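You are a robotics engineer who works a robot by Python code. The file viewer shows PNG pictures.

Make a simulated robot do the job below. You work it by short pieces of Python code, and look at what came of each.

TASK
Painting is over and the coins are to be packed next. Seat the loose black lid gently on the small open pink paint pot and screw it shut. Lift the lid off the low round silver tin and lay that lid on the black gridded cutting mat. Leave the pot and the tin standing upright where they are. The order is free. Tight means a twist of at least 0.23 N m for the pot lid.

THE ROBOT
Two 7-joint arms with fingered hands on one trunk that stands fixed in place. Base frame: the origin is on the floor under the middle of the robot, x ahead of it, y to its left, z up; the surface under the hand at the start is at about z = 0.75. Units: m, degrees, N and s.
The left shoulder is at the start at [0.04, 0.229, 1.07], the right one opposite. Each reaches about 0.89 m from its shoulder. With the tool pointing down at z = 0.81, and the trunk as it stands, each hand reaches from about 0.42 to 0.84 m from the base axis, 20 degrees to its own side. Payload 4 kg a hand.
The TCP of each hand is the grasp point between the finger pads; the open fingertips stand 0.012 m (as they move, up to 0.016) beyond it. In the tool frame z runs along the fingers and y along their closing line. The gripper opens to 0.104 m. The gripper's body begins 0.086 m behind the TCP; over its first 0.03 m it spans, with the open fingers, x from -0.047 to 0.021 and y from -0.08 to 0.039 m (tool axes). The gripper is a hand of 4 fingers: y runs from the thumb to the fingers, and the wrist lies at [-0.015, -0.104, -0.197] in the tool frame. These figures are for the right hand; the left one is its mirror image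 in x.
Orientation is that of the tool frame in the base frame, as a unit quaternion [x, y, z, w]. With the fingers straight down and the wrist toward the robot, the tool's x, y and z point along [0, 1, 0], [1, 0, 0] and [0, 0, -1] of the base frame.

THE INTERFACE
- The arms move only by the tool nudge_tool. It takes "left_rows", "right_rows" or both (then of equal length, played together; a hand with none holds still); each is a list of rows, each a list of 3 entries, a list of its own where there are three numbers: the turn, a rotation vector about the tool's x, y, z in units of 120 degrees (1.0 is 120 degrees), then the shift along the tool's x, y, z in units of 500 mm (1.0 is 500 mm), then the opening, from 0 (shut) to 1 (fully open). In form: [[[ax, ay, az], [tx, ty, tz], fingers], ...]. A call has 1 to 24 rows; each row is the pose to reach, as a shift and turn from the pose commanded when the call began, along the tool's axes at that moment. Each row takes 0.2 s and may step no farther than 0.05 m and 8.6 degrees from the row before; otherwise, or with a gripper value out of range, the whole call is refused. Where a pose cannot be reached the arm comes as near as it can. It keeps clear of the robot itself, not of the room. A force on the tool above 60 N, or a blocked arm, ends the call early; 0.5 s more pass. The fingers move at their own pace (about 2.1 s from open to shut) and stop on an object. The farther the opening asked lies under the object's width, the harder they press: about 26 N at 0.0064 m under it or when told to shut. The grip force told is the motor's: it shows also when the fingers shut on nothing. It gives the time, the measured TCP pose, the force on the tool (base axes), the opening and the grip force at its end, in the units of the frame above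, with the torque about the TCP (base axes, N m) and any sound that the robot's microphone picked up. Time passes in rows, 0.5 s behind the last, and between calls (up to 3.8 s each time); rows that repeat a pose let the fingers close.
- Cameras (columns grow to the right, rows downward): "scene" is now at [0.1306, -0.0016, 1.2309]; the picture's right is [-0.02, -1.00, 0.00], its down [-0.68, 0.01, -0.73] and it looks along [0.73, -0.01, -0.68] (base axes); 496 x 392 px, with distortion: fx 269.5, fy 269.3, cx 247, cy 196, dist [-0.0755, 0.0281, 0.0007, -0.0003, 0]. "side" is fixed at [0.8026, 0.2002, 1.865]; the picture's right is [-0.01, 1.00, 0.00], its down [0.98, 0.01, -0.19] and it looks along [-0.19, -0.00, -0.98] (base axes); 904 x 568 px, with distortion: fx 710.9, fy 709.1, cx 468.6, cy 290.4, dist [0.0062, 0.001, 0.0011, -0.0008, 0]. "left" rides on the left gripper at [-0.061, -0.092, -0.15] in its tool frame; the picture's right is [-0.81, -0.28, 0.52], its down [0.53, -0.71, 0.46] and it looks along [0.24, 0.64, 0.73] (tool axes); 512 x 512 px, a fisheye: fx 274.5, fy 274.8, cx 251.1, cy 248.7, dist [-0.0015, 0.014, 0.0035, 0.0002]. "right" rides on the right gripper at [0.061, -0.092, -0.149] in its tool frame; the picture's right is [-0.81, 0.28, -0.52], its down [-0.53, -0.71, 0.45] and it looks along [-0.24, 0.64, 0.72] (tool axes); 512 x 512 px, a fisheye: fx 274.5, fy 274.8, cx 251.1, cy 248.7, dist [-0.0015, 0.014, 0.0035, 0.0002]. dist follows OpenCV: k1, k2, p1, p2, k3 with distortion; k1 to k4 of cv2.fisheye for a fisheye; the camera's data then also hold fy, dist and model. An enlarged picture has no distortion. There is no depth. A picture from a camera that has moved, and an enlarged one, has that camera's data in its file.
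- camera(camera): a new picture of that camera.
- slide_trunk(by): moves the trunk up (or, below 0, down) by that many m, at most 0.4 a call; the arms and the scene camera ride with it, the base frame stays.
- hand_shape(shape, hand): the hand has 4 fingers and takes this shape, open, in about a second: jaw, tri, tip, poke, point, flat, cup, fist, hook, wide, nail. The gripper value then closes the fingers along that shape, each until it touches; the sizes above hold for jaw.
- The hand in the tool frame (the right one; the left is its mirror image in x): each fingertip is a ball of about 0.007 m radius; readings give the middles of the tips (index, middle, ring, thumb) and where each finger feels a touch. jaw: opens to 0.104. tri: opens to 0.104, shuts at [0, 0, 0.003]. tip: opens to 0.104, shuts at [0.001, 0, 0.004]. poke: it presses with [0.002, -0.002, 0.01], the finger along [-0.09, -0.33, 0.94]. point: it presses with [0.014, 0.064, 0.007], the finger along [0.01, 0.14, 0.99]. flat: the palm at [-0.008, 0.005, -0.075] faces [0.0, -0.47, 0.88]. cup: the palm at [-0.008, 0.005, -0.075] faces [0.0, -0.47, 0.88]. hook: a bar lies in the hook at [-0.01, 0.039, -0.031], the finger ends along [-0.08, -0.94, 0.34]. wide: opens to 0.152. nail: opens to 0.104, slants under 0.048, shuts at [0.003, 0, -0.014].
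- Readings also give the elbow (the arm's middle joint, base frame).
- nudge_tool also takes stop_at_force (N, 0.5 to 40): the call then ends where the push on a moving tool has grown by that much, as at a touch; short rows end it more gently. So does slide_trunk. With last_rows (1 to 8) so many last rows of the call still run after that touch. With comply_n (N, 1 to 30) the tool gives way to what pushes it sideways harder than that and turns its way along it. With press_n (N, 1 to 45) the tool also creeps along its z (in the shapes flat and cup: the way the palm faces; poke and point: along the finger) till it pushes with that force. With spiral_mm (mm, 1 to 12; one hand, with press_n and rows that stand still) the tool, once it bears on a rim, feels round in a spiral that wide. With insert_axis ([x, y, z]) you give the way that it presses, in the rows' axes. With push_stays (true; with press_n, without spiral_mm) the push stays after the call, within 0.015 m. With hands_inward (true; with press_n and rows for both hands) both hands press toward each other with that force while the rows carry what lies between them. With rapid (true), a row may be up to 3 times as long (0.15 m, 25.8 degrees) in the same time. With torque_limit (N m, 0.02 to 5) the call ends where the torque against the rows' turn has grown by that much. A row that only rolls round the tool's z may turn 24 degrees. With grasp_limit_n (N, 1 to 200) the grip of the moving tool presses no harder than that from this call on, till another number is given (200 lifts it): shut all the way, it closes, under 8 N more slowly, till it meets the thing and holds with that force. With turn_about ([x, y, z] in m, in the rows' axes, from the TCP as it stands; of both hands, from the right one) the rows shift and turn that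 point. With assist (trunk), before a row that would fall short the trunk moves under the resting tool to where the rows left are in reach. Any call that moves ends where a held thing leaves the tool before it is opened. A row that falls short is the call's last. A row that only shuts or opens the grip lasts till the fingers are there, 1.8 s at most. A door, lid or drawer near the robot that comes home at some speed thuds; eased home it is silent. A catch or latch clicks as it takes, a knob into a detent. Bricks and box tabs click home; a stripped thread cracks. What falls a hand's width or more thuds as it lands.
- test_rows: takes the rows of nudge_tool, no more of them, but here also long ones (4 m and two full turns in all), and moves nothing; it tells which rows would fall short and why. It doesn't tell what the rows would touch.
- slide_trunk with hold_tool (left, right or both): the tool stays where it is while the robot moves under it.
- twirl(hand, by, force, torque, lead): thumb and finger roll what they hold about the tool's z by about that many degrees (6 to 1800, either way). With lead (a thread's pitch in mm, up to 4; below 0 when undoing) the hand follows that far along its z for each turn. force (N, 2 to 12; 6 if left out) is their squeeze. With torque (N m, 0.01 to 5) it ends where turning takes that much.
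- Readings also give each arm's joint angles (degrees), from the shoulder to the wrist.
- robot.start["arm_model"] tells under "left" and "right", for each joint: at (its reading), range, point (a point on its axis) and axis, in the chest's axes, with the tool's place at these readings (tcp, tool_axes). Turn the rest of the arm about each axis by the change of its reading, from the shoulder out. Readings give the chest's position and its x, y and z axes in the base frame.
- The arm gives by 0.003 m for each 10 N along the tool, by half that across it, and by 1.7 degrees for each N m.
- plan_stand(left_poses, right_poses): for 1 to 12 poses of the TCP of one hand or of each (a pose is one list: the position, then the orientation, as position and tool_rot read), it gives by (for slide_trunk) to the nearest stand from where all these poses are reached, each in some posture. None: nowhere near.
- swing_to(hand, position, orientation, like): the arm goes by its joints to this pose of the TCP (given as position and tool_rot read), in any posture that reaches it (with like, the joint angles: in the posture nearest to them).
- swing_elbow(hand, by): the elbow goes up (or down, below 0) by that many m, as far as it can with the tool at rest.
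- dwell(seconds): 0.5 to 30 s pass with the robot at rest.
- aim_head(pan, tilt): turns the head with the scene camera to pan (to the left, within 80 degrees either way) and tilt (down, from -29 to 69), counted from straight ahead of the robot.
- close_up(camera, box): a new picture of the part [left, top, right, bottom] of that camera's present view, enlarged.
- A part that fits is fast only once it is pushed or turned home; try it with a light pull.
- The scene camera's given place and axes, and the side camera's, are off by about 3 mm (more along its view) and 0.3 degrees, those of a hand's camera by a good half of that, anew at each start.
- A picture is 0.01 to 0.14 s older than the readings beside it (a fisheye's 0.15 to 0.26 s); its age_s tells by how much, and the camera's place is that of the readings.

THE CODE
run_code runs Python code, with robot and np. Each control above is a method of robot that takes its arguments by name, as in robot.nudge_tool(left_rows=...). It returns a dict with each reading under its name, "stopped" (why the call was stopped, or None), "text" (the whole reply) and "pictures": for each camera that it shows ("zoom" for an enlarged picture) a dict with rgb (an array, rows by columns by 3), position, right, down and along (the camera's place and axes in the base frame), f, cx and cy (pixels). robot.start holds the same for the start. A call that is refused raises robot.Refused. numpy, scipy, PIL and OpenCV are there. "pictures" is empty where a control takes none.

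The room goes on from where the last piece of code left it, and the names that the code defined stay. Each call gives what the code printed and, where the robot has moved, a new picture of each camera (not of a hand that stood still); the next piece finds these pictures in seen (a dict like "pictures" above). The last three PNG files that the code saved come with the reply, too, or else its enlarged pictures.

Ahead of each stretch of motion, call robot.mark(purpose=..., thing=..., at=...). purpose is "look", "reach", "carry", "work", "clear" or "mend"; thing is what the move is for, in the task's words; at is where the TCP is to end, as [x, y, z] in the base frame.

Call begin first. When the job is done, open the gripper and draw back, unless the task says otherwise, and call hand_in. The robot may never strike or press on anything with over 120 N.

Request:
begin()

```text
The code runs in /workdir/runs/start0.
clock: 0.0
left_position: [0.5893, 0.2107, 0.9688]
left_tool_rot: [0.707, 0.707, 0.0, -0.001]
left_ft_force: [-0.1, -0.2, -0.1]
left_moment: [-0.02, 0.02, -0.01]
left_finger_gap: 0.1037
left_finger_force: 0.0
left_shape: jaw
left_fingertips: [[-0.0063, 0.0579, 0.0035], [0.0114, 0.059, 0.0039], [0.0285, 0.0603, -0.0003], [0.0, -0.0585, 0.002]]
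left_joint angles: [56.5, 21.3, -19.1, 107.2, 28.6, -116.4, 26.4]
left_elbow: [0.3254, 0.344, 0.914]
right_position: [0.6019, -0.215, 0.9849]
right_tool_rot: [0.707, 0.708, -0.001, 0.001]
right_ft_force: [-0.4, 0.4, 0.6]
right_moment: [-0.01, 0.03, 0.02]
right_finger_gap: 0.1036
right_finger_force: 0.1
right_shape: jaw
right_fingertips: [[0.0058, 0.0578, 0.0042], [-0.0112, 0.0592, 0.0041], [-0.0285, 0.0581, 0.0006], [0.0008, -0.059, 0.0029]]
right_joint angles: [68.2, 34.7, -37.1, 103.7, 46.3, -105.9, 39.8]
right_elbow: [0.3212, -0.4108, 0.9822]
trunk travel left (down, up): [-0.275, 0.232]
chest position: [0.0144, 0.0002, 1.0699]
chest axes: [[0.9999, -0.0002, -0.0137], [0.0002, 1.0, 0.0], [0.0137, 0.0, 0.9999]]
head pan, tilt: [-1.1, 41.9]
at 0 s; pictures: scene, right, left, side
```

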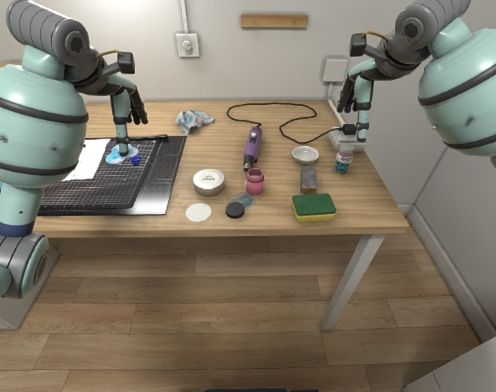

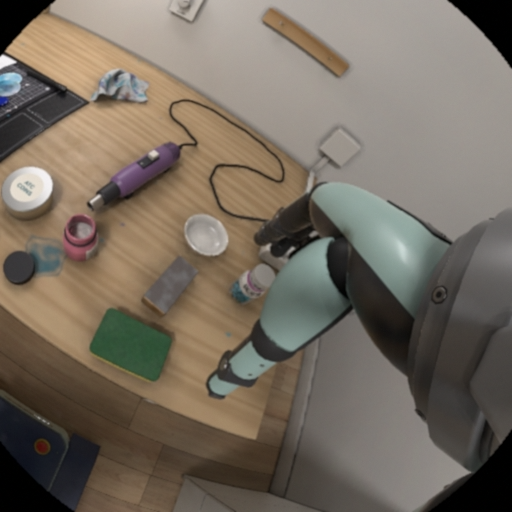

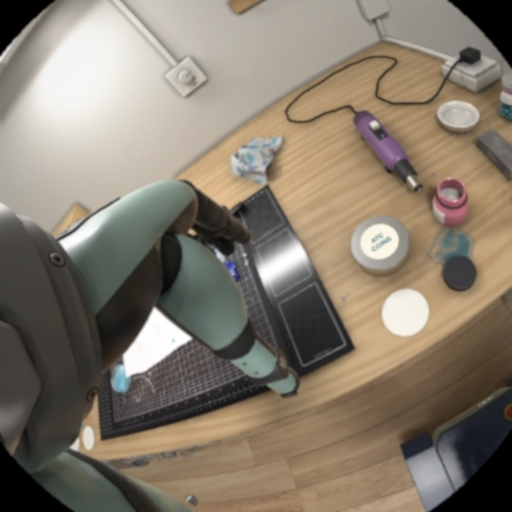

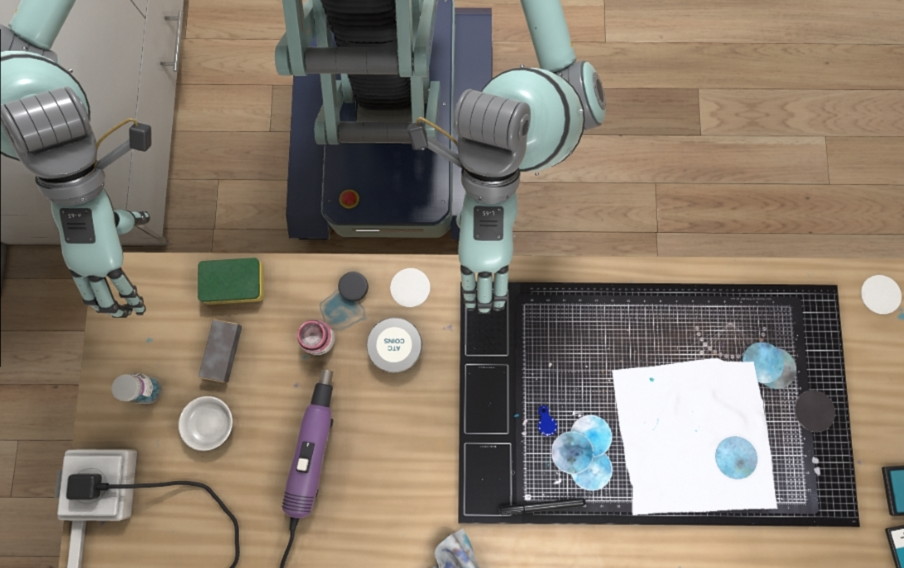

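```python
import numpy as np, cv2
from PIL import Image
print(robot.start.keys())
for k,v in robot.start['pictures'].items():
    print(k,{a:(b if a!='rgb' else b.shape) for a,b in v.items()})
z1=robot.close_up(camera='side',box=[280,250,450,390])
z2=robot.close_up(camera='scene',box=[180,155,280,230])
print(z1['text']); print(z2['text'])
Z1=z1['pictures']['zoom'];Z2=z2['pictures']['zoom']
for Z in (Z1,Z2): print({a:(b if a!='rgb' else b.shape) for a,b in Z.items()})
Image.fromarray(Z1['rgb']).save('z1.png');Image.fromarray(Z2['rgb']).save('z2.png')
print(robot.start['arm_model'])
```

```text
dict_keys(['stopped', 'text', 'clock', 'left_position', 'left_tool_rot', 'left_ft_force', 'left_moment', 'left_finger_gap', 'left_finger_force', 'left_shape', 'left_fingertips', 'left_joint angles', 'left_elbow', 'right_position', 'right_tool_rot', 'right_ft_force', 'right_moment', 'right_finger_gap', 'right_finger_force', 'right_shape', 'right_fingertips', 'right_joint angles', 'right_elbow', 'trunk travel left (down, up)', 'chest position', 'chest axes', 'head pan, tilt', 'pictures', 'arm_model'])
scene {'position': array([ 0.1306, -0.0016,  1.2309]), 'right': array([-1.880e-02, -9.998e-01,  3.000e-04]), 'down': array([-0.6785,  0.0126, -0.7345]), 'along': array([ 0.7344, -0.014 , -0.6786]), 'f': 269.5, 'cx': 247.0, 'cy': 196.0, 'fy': 269.3, 'dist': array([-0.0755,  0.0281,  0.0007, -0.0003,  0.    ]), 'model': 'radial', 'age_s': 0.022, 'rgb': (392, 496, 3)}
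right {'position': array([ 0.5102, -0.1529,  1.1355]), 'right': array([ 0.2752, -0.8089,  0.5196]), 'down': array([-0.7132, -0.5342, -0.4538]), 'along': array([ 0.6446, -0.2457, -0.724 ]), 'f': 274.5, 'cx': 251.1, 'cy': 248.7, 'fy': 274.8, 'dist': array([-0.0015,  0.014 ,  0.0035,  0.0002]), 'model': 'fisheye', 'age_s': 0.174, 'rgb': (512, 512, 3)}
left {'position': array([0.4989, 0.1507, 1.1166]), 'right': array([-0.276 , -0.8096, -0.518 ]), 'down': array([-0.7134,  0.5338, -0.4541]), 'along': array([ 0.6441,  0.2442, -0.7249]), 'f': 274.5, 'cx': 251.1, 'cy': 248.7, 'fy': 274.8, 'dist': array([-0.0015,  0.014 ,  0.0035,  0.0002]), 'model': 'fisheye', 'age_s': 0.217, 'rgb': (512, 512, 3)}
side {'position': array([0.8026, 0.2002, 1.865 ]), 'right': array([-0.0065,  1.    ,  0.    ]), 'down': array([ 0.9819,  0.0063, -0.1893]), 'along': array([-0.1893, -0.0012, -0.9819]), 'f': 710.9, 'cx': 468.6, 'cy': 290.4, 'fy': 709.1, 'dist': array([ 0.0062,  0.001 ,  0.0011, -0.0008,  0.    ]), 'model': 'radial', 'age_s': 0.058, 'rgb': (568, 904, 3)}
4.07 times; it has an f, cx and cy of its own
4.93 times; it has an f, cx and cy of its own
{'position': array([0.8026, 0.2002, 1.865 ]), 'right': array([-0.0065,  1.    ,  0.    ]), 'down': array([ 0.9819,  0.0063, -0.1893]), 'along': array([-0.1893, -0.0012, -0.9819]), 'f': 2890.7, 'cx': 872.9, 'cy': 164.7, 'age_s': 0.058, 'rgb': (571, 904, 3)}
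{'position': array([ 0.1306, -0.0016,  1.2309]), 'right': array([-1.880e-02, -9.998e-01,  3.000e-04]), 'down': array([-0.6785,  0.0126, -0.7345]), 'along': array([ 0.7344, -0.014 , -0.6786]), 'f': 1329.6, 'cx': 332.6, 'cy': 211.3, 'age_s': 0.022, 'rgb': (388, 496, 3)}
{'left': {'at': [56.51, 21.3, -19.12, 107.24, 28.63, -116.41, 26.4], 'range': [[-66.0, 170.0], [-23.0, 147.0], [-147.0, 147.0], [2.0, 144.0], [-164.0, 164.0], [-115.0, 115.0], [-172.0, 172.0]], 'point': [[0.0253, 0.1579, 0.0007], [0.0253, 0.2289, 0.0007], [0.1064, 0.2664, -0.0513], [0.314, 0.3447, -0.1505], [0.3777, 0.3123, -0.073], [0.4529, 0.2266, 0.1087], [0.4872, 0.2267, 0.0657]], 'axis': [[0.0, -1.0, 0.0], [0.5402, 0.0, 0.8415], [-0.784, -0.3632, 0.5034], [0.1118, -0.8803, -0.461], [-0.3507, 0.3991, -0.8472], [-0.3473, -0.8956, -0.2781], [-0.6229, -0.0014, 0.7823]], 'slides': [False, False, False, False, False, False, False], 'tcp': [0.5626, 0.2119, -0.0857], 'tool_axes': [[-0.0005, 1.0, 0.0013], [0.9996, 0.0005, 0.0267], [0.0267, 0.0013, -0.9996]]}, 'right': {'at': [68.22, 34.68, -37.1, 103.67, 46.34, -105.91, 39.76], 'range': [[-66.0, 170.0], [-23.0, 147.0], [-147.0, 147.0], [2.0, 144.0], [-164.0, 164.0], [-115.0, 115.0], [-172.0, 172.0]], 'point': [[0.0253, -0.1579, 0.0007], [0.0253, -0.2289, 0.0007], [0.1047, -0.2877, -0.0298], [0.3083, -0.4098, -0.0819], [0.3765, -0.3608, -0.0181], [0.4639, -0.2286, 0.1264], [0.4982, -0.2287, 0.0834]], 'axis': [[0.0, -1.0, 0.0], [-0.3582, 0.0, -0.9336], [0.7678, -0.5689, -0.2946], [-0.2075, -0.6559, 0.7258], [0.4076, 0.6165, 0.6737], [0.5, -0.768, 0.4002], [0.6231, -0.0019, -0.7821]], 'slides': [False, False, False, False, False, False, False], 'tcp': [0.5736, -0.214, -0.068], 'tool_axes': [[0.0003, 1.0, -0.0021], [0.9996, -0.0002, 0.0269], [0.0269, -0.0022, -0.9996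]]}}
at 0 s; pictures: z1.png, z2.png
```

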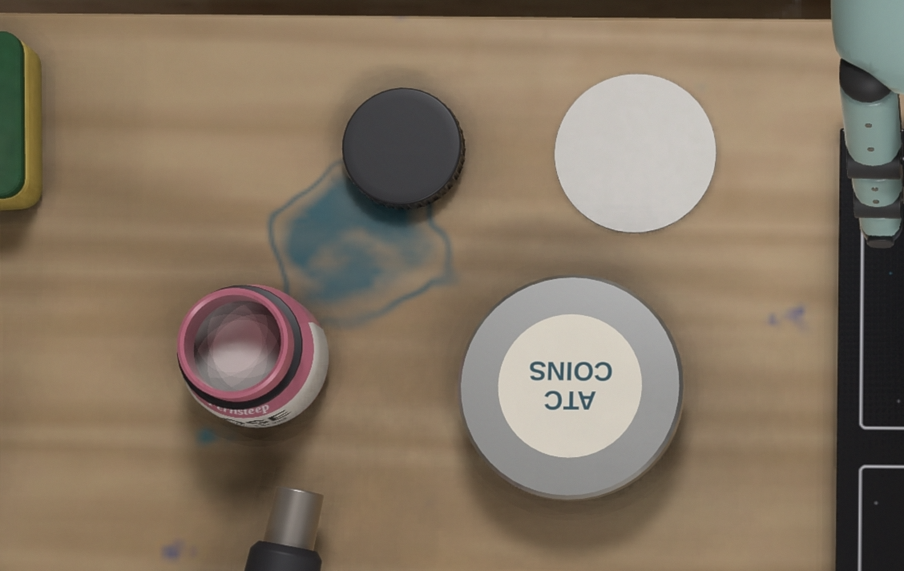

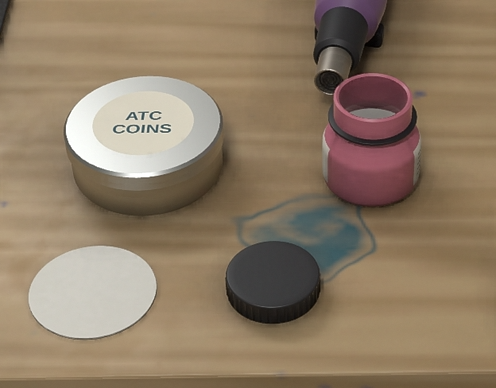

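```python
def zoom(cam,box,name=None):
    r=robot.close_up(camera=cam,box=box)
    Z=r['pictures']['zoom']
    if name: Image.fromarray(Z['rgb']).save(name)
    return Z
Zs_tin=zoom('scene',[180,160,240,205],'a.png')
Zs_pot=zoom('scene',[215,160,285,222],'b.png')
Zl=zoom('left',[340,160,500,320],'c.png')
for Z in (Zs_tin,Zs_pot,Zl): print({a:(b if a!='rgb' else b.shape) for a,b in Z.items()})
```

```text
{'position': array([ 0.1306, -0.0016,  1.2309]), 'right': array([-1.880e-02, -9.998e-01,  3.000e-04]), 'down': array([-0.6785,  0.0126, -0.7345]), 'along': array([ 0.7344, -0.014 , -0.6786]), 'f': 2212.2, 'cx': 553.4, 'cy': 305.6, 'age_s': 0.022, 'rgb': (388, 496, 3)}
{'position': array([ 0.1306, -0.0016,  1.2309]), 'right': array([-1.880e-02, -9.998e-01,  3.000e-04]), 'down': array([-0.6785,  0.0126, -0.7345]), 'along': array([ 0.7344, -0.014 , -0.6786]), 'f': 1680.3, 'cx': 229.0, 'cy': 225.5, 'age_s': 0.022, 'rgb': (388, 496, 3)}
{'position': array([0.4989, 0.1507, 1.1166]), 'right': array([-0.276 , -0.8096, -0.518 ]), 'down': array([-0.7134,  0.5338, -0.4541]), 'along': array([ 0.6441,  0.2442, -0.7249]), 'f': 521.0, 'cx': -175.1, 'cy': 281.5, 'age_s': 0.217, 'rgb': (512, 512, 3)}
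at 0 s; pictures: a.png, b.png, c.png
```

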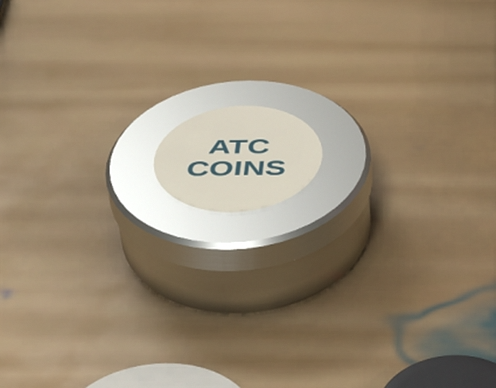

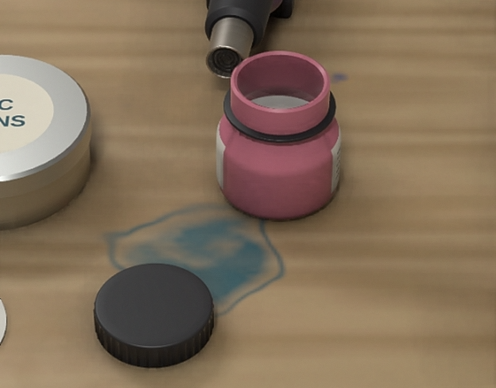

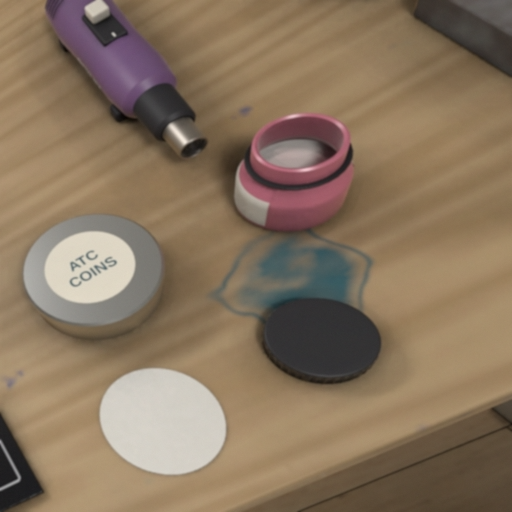

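```python
from scipy.optimize import least_squares
from scipy.spatial.transform import Rotation as Rot
def proj(Z,P):
    P=np.atleast_2d(P)-Z['position']
    x=P@Z['right'];y=P@Z['down'];z=P@Z['along']
    m=Z.get('model')
    if m=='fisheye':
        r=np.hypot(x,y);th=np.arctan2(r,z);k=Z['dist']
        td=th*(1+k[0]*th**2+k[1]*th**4+k[2]*th**6+k[3]*th**8)
        return np.c_[Z['f']*td*x/r+Z['cx'],Z['fy']*td*y/r+Z['cy']]
    a=x/z;b=y/z
    if m=='radial':
        k1,k2,p1,p2,k3=Z['dist'];r2=a*a+b*b;g=1+k1*r2+k2*r2*r2+k3*r2**3
        a,b=a*g+2*p1*a*b+p2*(r2+2*a*a),b*g+p1*(r2+2*b*b)+2*p2*a*b
        return np.c_[Z['f']*a+Z['cx'],Z['fy']*b+Z['cy']]
    return np.c_[Z['f']*a+Z['cx'],Z['f']*b+Z['cy']]
def ray(Z,u,v):
    m=Z.get('model')
    if m is None:
        a=(u-Z['cx'])/Z['f'];b=(v-Z['cy'])/Z['f']
    else:
        K=np.array([[Z['f'],0,Z['cx']],[0,Z['fy'],Z['cy']],[0,0,1.]])
        p=np.array([[[u,v]]],float)
        a,b=(cv2.fisheye.undistortPoints(p,K,np.array(Z['dist'],float)) if m=='fisheye' else cv2.undistortPoints(p,K,np.array(Z['dist'],float))).ravel()
    d=Z['along']+a*Z['right']+b*Z['down']
    return d/np.linalg.norm(d)
def onz(Z,u,v,z):
    d=ray(Z,u,v);return Z['position']+d*(z-Z['position'][2])/d[2]
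def tri(obs):
    A=np.zeros((3,3));b=np.zeros(3)
    for Z,u,v in obs:
        d=ray(Z,u,v);M=np.eye(3)-np.outer(d,d);A+=M;b+=M@Z['position']
    P=np.linalg.solve(A,b)
    return P,[np.linalg.norm(np.cross(P-Z['position'],ray(Z,u,v))) for Z,u,v in obs]
def circ(c,r,n=90):
    t=np.linspace(0,2*np.pi,n,endpoint=False);return np.c_[c[0]+r*np.cos(t),c[1]+r*np.sin(t),np.full(n,c[2])]
np.set_printoptions(precision=4,suppress=True)
print('disc',tri([(Z1,635.5,153),(Z2,92.5,292),(Zl,163,420)]))
print('tin',tri([(Z1,570,386),(Zs_tin,238,158),(Zl,90,267)]))
print('lid',tri([(Z1,402,147),(Zs_pot,153.5,305),(Zl,322,336)]))
print('pot',tri([(Z1,236,343),(Zs_pot,280,80),(Zl,301,143)]))
Zr=zoom('right',[0,150,130,300],'c.png')
Zside_pot=zoom('side',[285,262,385,365],'a.png')
Zside_mat=zoom('side',[450,270,680,535],'b.png')
```

```text
disc (array([0.5842, 0.1074, 0.7587]), [np.float64(0.0016111115310614927), np.float64(0.0009203568540676655), np.float64(0.002112197098943862)])
tin (array([0.6787, 0.0877, 0.7874]), [np.float64(0.001995508003767106), np.float64(0.0018889655388379446), np.float64(0.0030384901502316223)])
lid (array([0.5848, 0.0187, 0.7684]), [np.float64(0.002061707576477236), np.float64(0.00119336245318104), np.float64(0.002555067285648605)])
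pot (array([ 0.6669, -0.0325,  0.8117]), [np.float64(0.001856733951097636), np.float64(0.002404293758420123), np.float64(0.0035125352242159243)])
at 0 s; pictures: c.png, a.png, b.png
```

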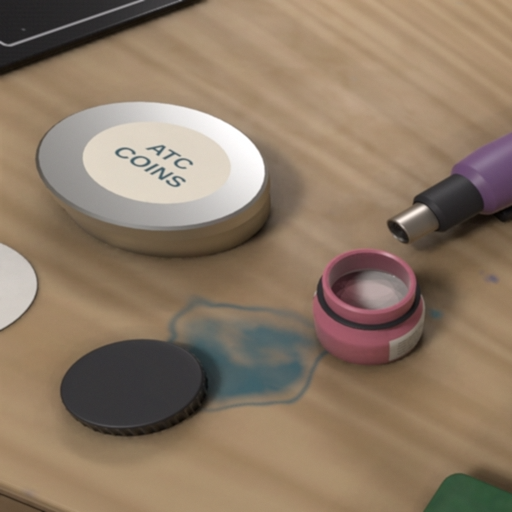

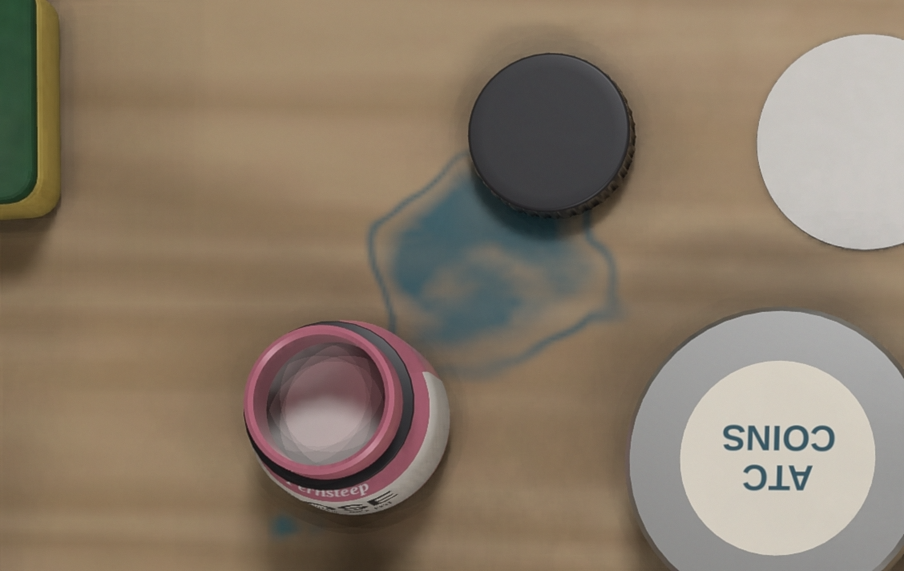

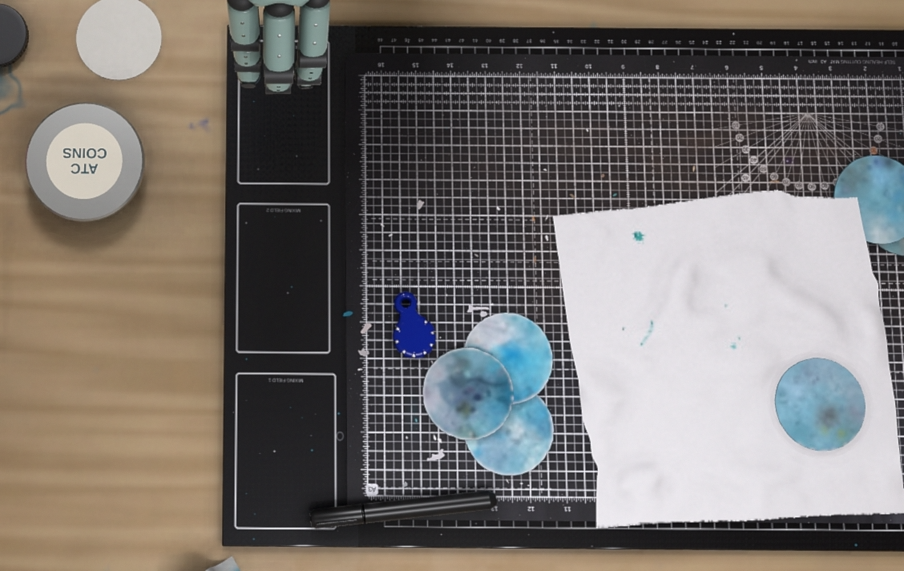

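```python
Zh1=zoom('side',[0,60,260,330],'a.png')
Zh2=zoom('side',[380,50,640,330],'b.png')
Zh3=zoom('scene',[300,0,496,180],'c.png')
```

```text
at 0 s; pictures: a.png, b.png, c.png
```

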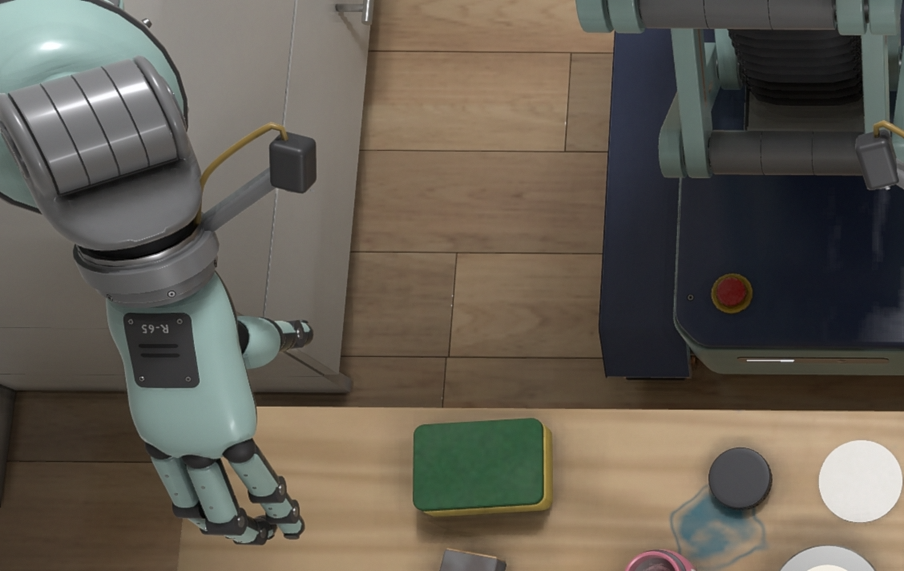

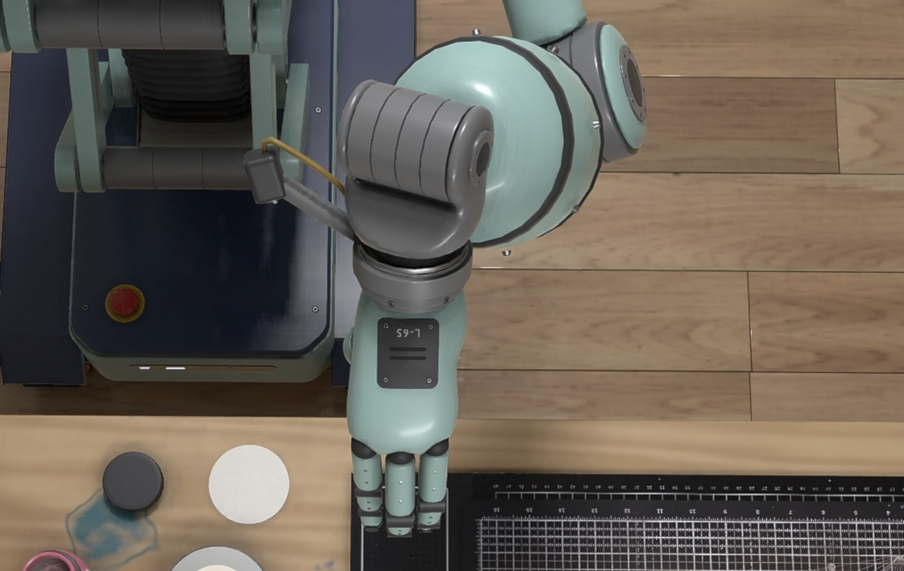

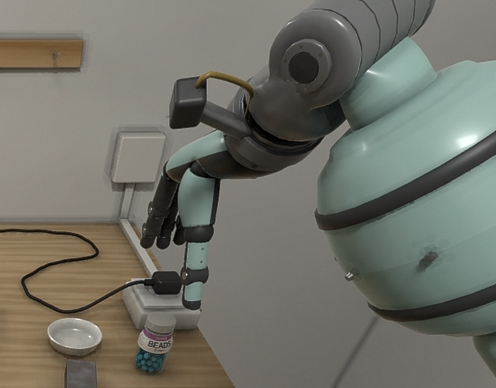

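```python
from scipy.ndimage import map_coordinates, gaussian_filter
def boxfor(cam,c,r,pad=1.35,src=None):
    Z=(src or robot.start['pictures'])[cam];p=proj(Z,circ(c,r*pad));H,W=Z['rgb'].shape[:2]
    return [int(max(0,p[:,0].min())),int(max(0,p[:,1].min())),int(min(W-1,p[:,0].max()+1)),int(min(H-1,p[:,1].max()+1))]
def edgefit(Z,c,r,band=0.003,it=3,sig=1.0,ang=None):
    # fit a level circle at height c[2] to the strongest edges near the guess; returns centre, radius, pixels
    im=[gaussian_filter(Z['rgb'][...,k].astype(float),sig) for k in range(3)]
    c=np.array(c,float);t=np.linspace(0,2*np.pi,120,endpoint=False) if ang is None else np.radians(ang)
    for i in range(it):
        rr=r+np.linspace(-band,band,61);pts=[]
        for a in t:
            P=np.c_[c[0]+rr*np.cos(a),c[1]+rr*np.sin(a),np.full(61,c[2])];uv=proj(Z,P)
            g=sum(np.gradient(map_coordinates(m,[uv[:,1],uv[:,0]],order=1,mode='nearest'))**2 for m in im)
            pts.append(P[np.argmax(g[1:-1])+1])
        pts=np.array(pts)
        s=least_squares(lambda p:np.hypot(pts[:,0]-p[0],pts[:,1]-p[1])-p[2],[c[0],c[1],r],loss='cauchy',f_scale=0.0002)
        c[:2]=s.x[:2];r=s.x[2];band=max(band*0.6,0.0008)
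    return c,r,np.median(abs(s.fun))
def overlay(Z,circles,sc=1):
    im=cv2.resize(Z['rgb'],None,fx=sc,fy=sc,interpolation=cv2.INTER_CUBIC)
    for c,r in circles:
        for u,v in proj(Z,circ(c,r,48)): cv2.circle(im,(int(round((u+.5)*sc-.5)),int(round((v+.5)*sc-.5))),1,(0,255,0),-1)
    return im
G={'disc':([0.5842,0.1074,0.7587],0.031),'label':([0.6787,0.0877,0.7874],0.027),'lid':([0.5848,0.0187,0.7684],0.023),'pot':([0.6669,-0.0325,0.8117],0.021)}
guess={'disc':{'side':(Z1,635.5,153),'scene':(Z2,92.5,292),'left':(Zl,163,420)},
'label':{'side':(Z1,570,386),'scene':(Zs_tin,238,158),'left':(Zl,90,267),'right':(Zr,157,162)},
'lid':{'side':(Z1,402,147),'scene':(Zs_pot,153.5,305),'left':(Zl,322,336),'right':(Zr,132,383)},
'pot':{'side':(Z1,236,343),'scene':(Zs_pot,280,80),'left':(Zl,301,143),'right':(Zr,370,281)}}
fits={};rows=[]
for o,(c,r) in G.items():
    row=[]
    for cam in ['side','scene','left','right']:
        if cam not in guess[o]:
            row.append(np.zeros((300,300,3),np.uint8));continue
        Z,u,v=guess[o][cam];c0=onz(Z,u,v,c[2])
        cc,rr,e=edgefit(Z,c0,r,band=0.002)
        fits[o,cam]=(Z,cc,rr);print(o,cam,cc,round(rr,4),round(e,5))
        im=overlay(Z,[(cc,rr)],2);p=proj(Z,circ(cc,rr*1.3))*2
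        x0,y0=np.maximum(p.min(0),0).astype(int);x1,y1=p.max(0).astype(int)
        row.append(cv2.resize(im[y0:y1,x0:x1],(300,300),interpolation=cv2.INTER_AREA))
    rows.append(np.hstack(row))
Image.fromarray(np.vstack(rows)).save('a.png')
```

```text
disc side [0.585  0.106  0.7587] 0.0314 7e-05
disc scene [0.5869 0.108  0.7587] 0.0312 0.00016
disc left [0.584  0.1098 0.7587] 0.0309 0.00011
label side [0.6796 0.0859 0.7874] 0.0269 6e-05
label scene [0.6821 0.0885 0.7874] 0.0268 9e-05
label left [0.6772 0.0897 0.7874] 0.0265 0.00013
label right [0.6795 0.085  0.7874] 0.0266 9e-05
lid side [0.5844 0.0163 0.7684] 0.0229 0.00019
lid scene [0.5871 0.0189 0.7684] 0.0228 0.00019
lid left [0.5836 0.0218 0.7684] 0.0226 0.00021
lid right [0.5855 0.0161 0.7684] 0.0225 0.00013
pot side [ 0.6688 -0.0334  0.8117] 0.0203 0.00017
pot scene [ 0.6702 -0.0325  0.8117] 0.0202 0.00015
pot left [ 0.6635 -0.0287  0.8117] 0.0186 0.00032
pot right [ 0.6676 -0.0368  0.8117] 0.0189 0.00022
at 0 s; pictures: a.png
```

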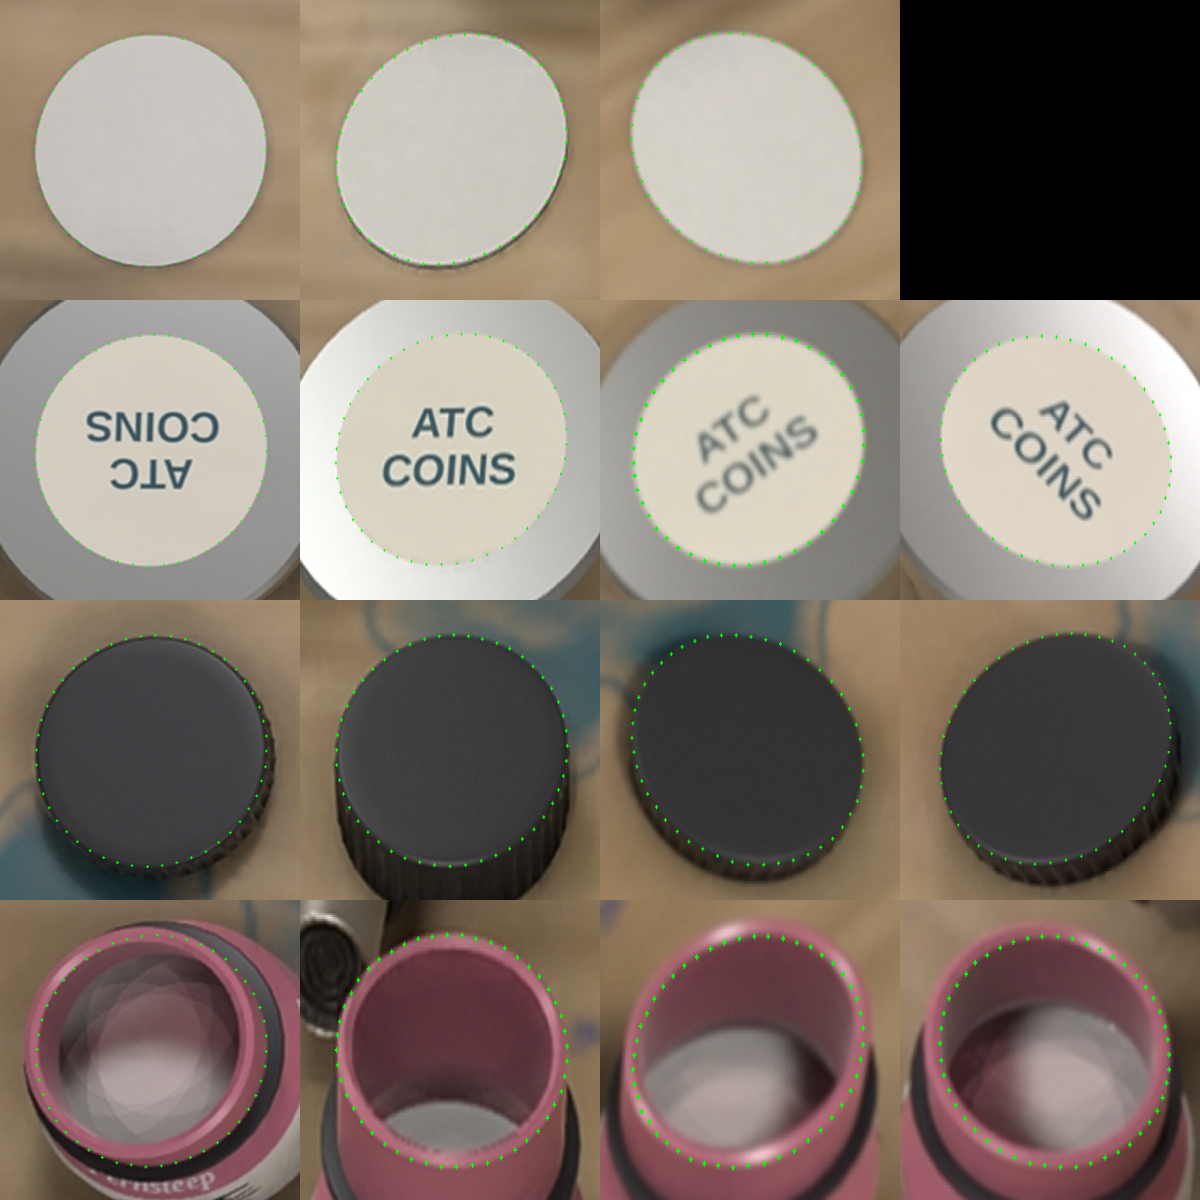

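```python
# refit pot rim by its inner edge
for cam in ['side','scene','left','right']:
    Z,u,v=guess['pot'][cam];c0=onz(Z,u,v,0.8117)
    cc,rr,e=edgefit(Z,c0,0.018,band=0.001,sig=0.8);fits['pot',cam]=(Z,cc,rr);print(cam,cc,rr,e)
cams=['side','scene','left','right'];objs=list(G)
def adj(Z,d):
    R=Rot.from_rotvec(d[3:]).as_matrix();Y=dict(Z)
    Y['position']=Z['position']+d[:3]
    for k in('right','down','along'):Y[k]=R@Z[k]
    return Y
sp={'side':(0.003,0.3),'scene':(0.003,0.3),'left':(0.0017,0.17),'right':(0.0017,0.17)}
def res(p):
    out=[]
    D={c:p[6*i:6*i+6] for i,c in enumerate(cams)};O={o:p[24+4*i:28+4*i] for i,o in enumerate(objs)}
    for c in cams: out+=list(D[c][:3]/sp[c][0])+list(D[c][3:]/np.radians(sp[c][1]))
    for (o,c),(Z,cc,rr) in fits.items():
        Y=adj(Z,D[c]);uv=proj(Z,circ(cc,rr,6));s=0.0005 if o in('pot','lid') else 0.0002
        for u,v in uv:
            P=onz(Y,u,v,O[o][2]);out.append((np.hypot(*(P[:2]-O[o][:2]))-O[o][3])/s)
    return np.array(out)
p0=np.r_[np.zeros(24),np.concatenate([np.r_[G[o][0],G[o][1] if o!='pot' else .018] for o in objs])]
s=least_squares(res,p0,x_scale=0.001)
cov=np.linalg.inv(s.jac.T@s.jac);sd=np.sqrt(np.diag(cov))
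CAL={c:s.x[6*i:6*i+6] for i,c in enumerate(cams)}
for c in cams: print(c,CAL[c][:3],np.degrees(CAL[c][3:]))
OB={o:s.x[24+4*i:28+4*i] for i,o in enumerate(objs)}
for i,o in enumerate(objs): print(o,OB[o],sd[24+4*i:28+4*i])
print(s.cost)
zt=OB['disc'][2]-0.001
P=OB['pot'];L=OB['lid'];T=OB['label']
cs=[(P[:3],P[3]),(P[:3],0.021),([P[0],P[1],zt],0.026),([P[0],P[1],P[2]-0.013],0.0235),(L[:3],L[3]),([L[0],L[1],zt],L[3]),(T[:3],0.0415),([T[0],T[1],T[2]-0.01],0.042),([T[0],T[1],zt],0.0405)]
Image.fromarray(overlay(adj(Zs_pot,CAL['scene']),cs,2)).save('a.png')
Image.fromarray(overlay(adj(Zs_tin,CAL['scene']),cs,2)).save('b.png')
Image.fromarray(overlay(adj(Zr,CAL['right']),cs,2)).save('c.png')
```

```text
side [ 0.6675 -0.0357  0.8117] 0.01778516665036483 9.511453476556027e-05
scene [ 0.6703 -0.0325  0.8117] 0.017741178401282164 0.00016231355871819224
left [ 0.6638 -0.0285  0.8117] 0.018536697084300925 0.0003266953293593333
right [ 0.6676 -0.0353  0.8117] 0.017620571644818533 0.000160701920445417
side [ 0.0006  0.0008 -0.0019] [ 0.109  -0.1092  0.0174]
scene [-0.003  -0.0006 -0.0021] [ 0.186   0.0655 -0.1548]
left [ 0.0012 -0.0001  0.0015] [-0.0963  0.0093  0.1516]
right [-0.0005  0.0001 -0.0002] [ 0.0318 -0.0269 -0.0807]
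disc [0.5871 0.1085 0.7529 0.0315] [0.0013 0.0013 0.0021 0.0001]
label [0.682  0.0884 0.7825 0.027 ] [0.0014 0.0013 0.002  0.0001]
lid [0.5867 0.0187 0.7629 0.0229] [0.0013 0.0013 0.0021 0.0001]
pot [ 0.6698 -0.0333  0.8063  0.0181] [0.0014 0.0013 0.002  0.0001]
20.184267722493
at 0 s; pictures: a.png, b.png, c.png
```

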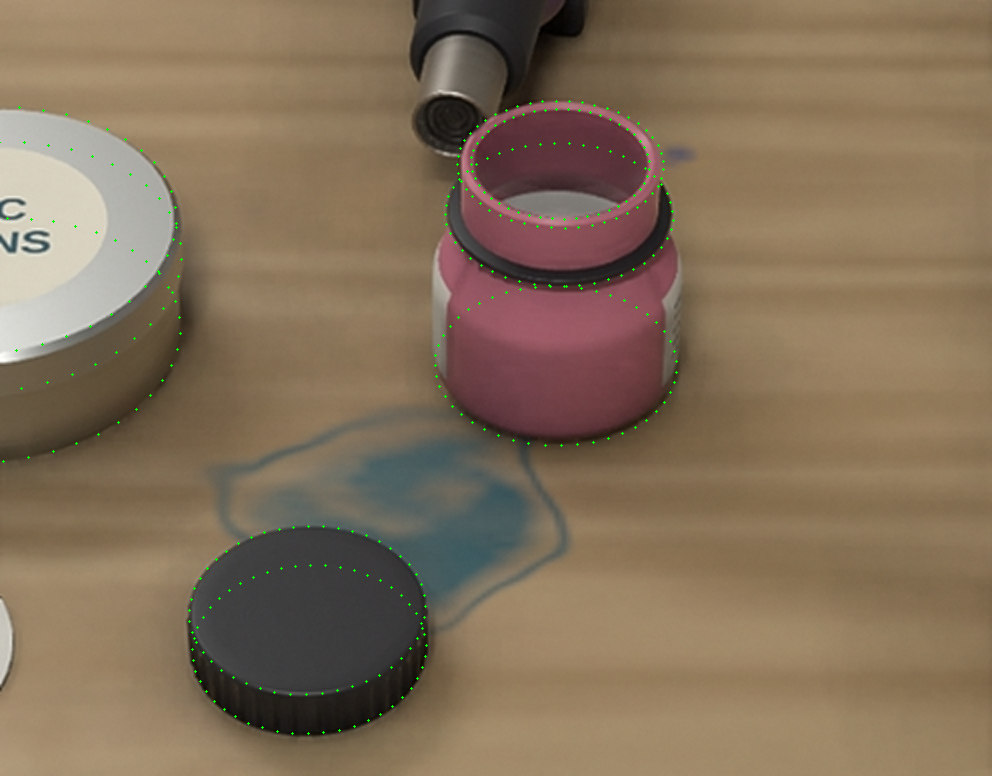

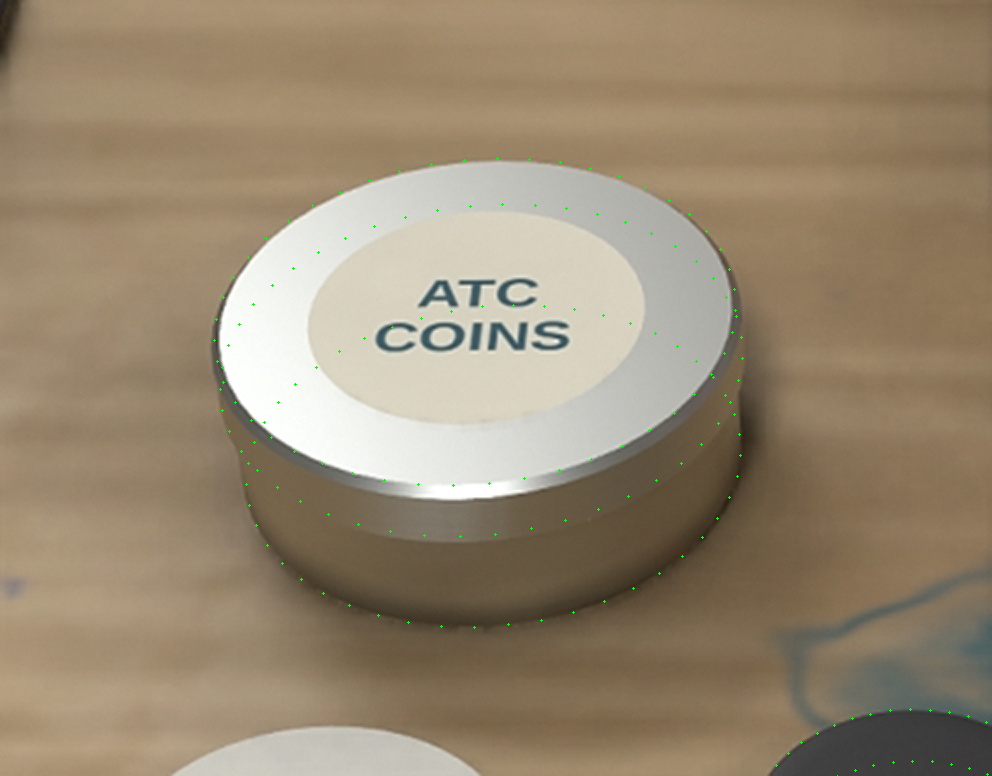

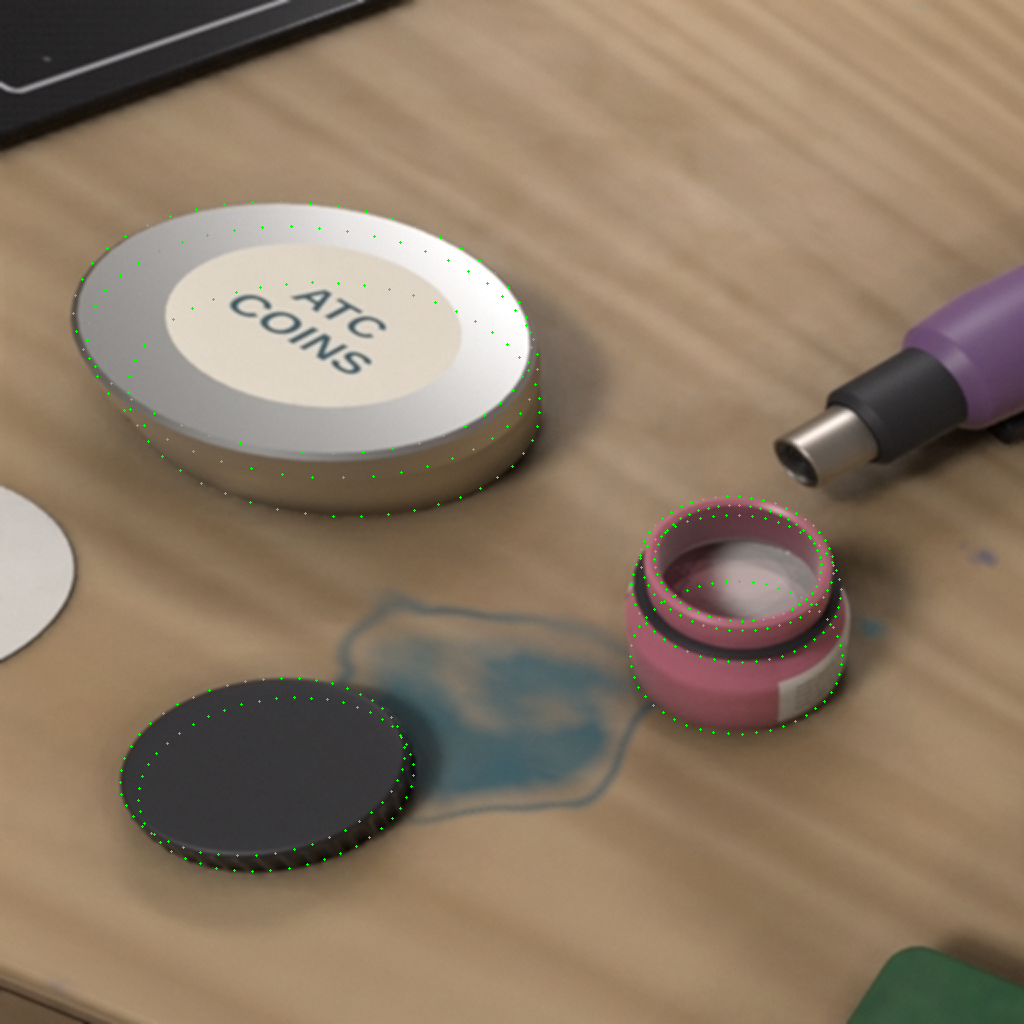

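```python
AM=robot.start['arm_model'];S={k:v for k,v in robot.start.items()}
def chest(st=None):
    st=st or S;return np.array(st['chest position']),np.array(st['chest axes']).T
def fk(h,q,dz=0,full=False):
    m=AM[h];R=np.eye(3);t=np.zeros(3);pts=[]
    for i in range(7):
        p=np.array(m['point'][i]);a=np.array(m['axis'][i]);a=a/np.linalg.norm(a)
        pts.append(R@p+t)
        Ri=Rot.from_rotvec(a*np.radians(q[i]-m['at'][i])).as_matrix()
        t=R@(p-Ri@p)+t;R=R@Ri
    cp,cR=chest();cp=cp+[0,0,dz]
    P=cR@(R@np.array(m['tcp'])+t)+cp;Q=cR@R@np.array(m['tool_axes']).T
    if full: return P,Q,np.array([cR@x+cp for x in pts])
    return P,Q
for h in('left','right'):
    P,Q,pts=fk(h,S[h+'_joint angles'],full=True);print(h,P,S[h+'_position'],Rot.from_matrix(Q).as_quat());print(pts)
def ik(h,P,Q,q0,dz=0,w=0.002):
    lo,hi=np.array(AM[h]['range']).T;q0=np.clip(q0,lo+1.1,hi-1.1)
    def f(q):
        p,R=fk(h,q,dz);return np.r_[(p-P)*1000,Rot.from_matrix(R@Q.T).as_rotvec()*300,(q-q0)*w]
    s=least_squares(f,q0,bounds=(lo+1,hi-1),max_nfev=60);return s.x,np.linalg.norm(s.fun[:6])
def Rdown(yaw):  # tool down, tool y at this heading
    a=np.radians(yaw);y=np.array([np.cos(a),np.sin(a),0]);z=np.array([0,0,-1.]);return np.c_[np.cross(y,z),y,z]
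def Rside(h,psi,th):
    a=np.radians(psi);t=np.radians(th);z=np.array([np.sin(t)*np.cos(a),np.sin(t)*np.sin(a),-np.cos(t)])
    y=np.array([np.sin(a),-np.cos(a),0])*(1 if h=='right' else -1);return np.c_[np.cross(y,z),y,z]
POT=np.array([0.6698,-0.0333]);LID=np.array([0.5867,0.0187]);TIN=np.array([0.682,0.0884]);ZT=0.7515
for h in('left','right'):
    print(h)
    for sg in(1,-1):
        q=np.array(S[h+'_joint angles'])
        for yaw in range(0,sg*181,sg*20):
            q,e=ik(h,np.r_[POT,0.812],Rdown(yaw),q,w=0.02);P,Q,pts=fk(h,q,full=True)
            print(yaw,np.round(q),round(e,1),'elbow',np.round(pts[3],2),'wrist',np.round(pts[5],2))
            if e>8:break
```

```text
left [0.576  0.2122 0.9764] [0.5893, 0.2107, 0.9688] [0.7067 0.7075 0.0049 0.0041]
[[0.0397 0.1581 1.0703]
 [0.0398 0.2291 1.0703]
 [0.1201 0.2666 1.0171]
 [0.3263 0.3448 0.9151]
 [0.3912 0.3125 0.9917]
 [0.469  0.2269 1.1723]
 [0.5027 0.227  1.1288]]
right [ 0.587  -0.2141  0.994 ] [0.6019, -0.215, 0.9849] [0.7076 0.7066 0.0041 0.0056]
[[ 0.0397 -0.1577  1.0703]
 [ 0.0397 -0.2287  1.0703]
 [ 0.1186 -0.2876  1.0386]
 [ 0.3214 -0.4098  0.9837]
 [ 0.3905 -0.3608  1.0466]
 [ 0.4798 -0.2285  1.1898]
 [ 0.5136 -0.2287  1.1464]]
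left
0 [ 57.  -6. -40.  67.   8. -86.  39.] 0.0 elbow [0.34 0.18 0.9 ] wrist [ 0.57 -0.02  1.01]
20 [ 59. -11. -41.  60.  -2. -93.  57.] 0.0 elbow [0.34 0.14 0.92] wrist [ 0.57 -0.05  1.01]
40 [ 64. -17. -40.  47.  -8. -98.  74.] 0.0 elbow [0.34 0.11 0.95] wrist [ 0.58 -0.09  1.01]
60 [ 83. -22. -84.  19.  43. -94. 101.] 3.2 elbow [0.35 0.07 1.03] wrist [ 0.6  -0.11  1.01]
80 [  84.  -22.  -90.   19.   54. -101.  118.] 32.2 elbow [0.35 0.07 1.04] wrist [ 0.6  -0.11  1.01]
0 [ 57.  -6. -40.  67.   8. -86.  39.] 0.0 elbow [0.34 0.18 0.9 ] wrist [ 0.57 -0.02  1.01]
-20 [ 57.  -2. -39.  68.  21. -80.  19.] 0.0 elbow [0.34 0.2  0.9 ] wrist [0.58 0.02 1.01]
-40 [ 58.  -1. -36.  64.  36. -76.  -4.] 0.0 elbow [0.35 0.21 0.91] wrist [0.6  0.05 1.01]
-60 [ 62.  -2. -34.  54.  49. -77. -30.] 0.0 elbow [0.36 0.2  0.93] wrist [0.63 0.06 1.01]
-80 [ 70.  -6. -30.  34.  58. -80. -58.] 0.0 elbow [0.37 0.18 0.98] wrist [0.67 0.07 1.01]
-100 [ 80. -11. -32.  11.  67. -84. -85.] 18.0 elbow [0.37 0.15 1.04] wrist [0.68 0.07 1.01]
right
0 [ 62.  10. -54.  76.  26. -84.  47.] 0.0 elbow [ 0.35 -0.27  0.93] wrist [ 0.57 -0.05  1.01]
20 [ 62.  14. -53.  75.  38. -75.  26.] 0.0 elbow [ 0.35 -0.29  0.93] wrist [ 0.58 -0.08  1.01]
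40 [ 63.  14. -50.  70.  52. -71.   0.] 0.0 elbow [ 0.35 -0.29  0.93] wrist [ 0.6  -0.11  1.01]
60 [ 65.  12. -47.  60.  66. -73. -28.] 0.0 elbow [ 0.36 -0.28  0.94] wrist [ 0.63 -0.13  1.01]
80 [ 70.   6. -44.  43.  75. -80. -56.] 0.0 elbow [ 0.37 -0.25  0.97] wrist [ 0.67 -0.14  1.01]
100 [ 81.  -4. -47.  11.  83. -87. -89.] 7.9 elbow [ 0.38 -0.18  1.04] wrist [ 0.69 -0.13  1.01]
120 [  82.   -5.  -54.   11.   88.  -95. -105.] 35.5 elbow [ 0.38 -0.17  1.04] wrist [ 0.69 -0.12  1.01]
0 [ 62.  10. -54.  76.  26. -84.  47.] 0.0 elbow [ 0.35 -0.27  0.93] wrist [ 0.57 -0.05  1.01]
-20 [ 63.   5. -55.  71.  17. -93.  64.] 0.0 elbow [ 0.36 -0.23  0.93] wrist [ 0.57 -0.01  1.01]
-40 [  65.   -2.  -54.   61.   11. -102.   79.] 0.0 elbow [ 0.36 -0.19  0.94] wrist [0.58 0.02 1.01]
-60 [  69.   -9.  -52.   45.    8. -107.   94.] 0.0 elbow [ 0.36 -0.15  0.97] wrist [0.6  0.05 1.01]
-80 [  81.  -22.  -55.   11.   16. -100.  108.] 5.1 elbow [ 0.35 -0.08  1.04] wrist [0.63 0.06 1.01]
-100 [  81.  -22.  -48.   11.   14. -108.  124.] 33.0 elbow [ 0.35 -0.08  1.04] wrist [0.64 0.06 1.01]
at 0 s; pictures: none, as the robot has not moved
```

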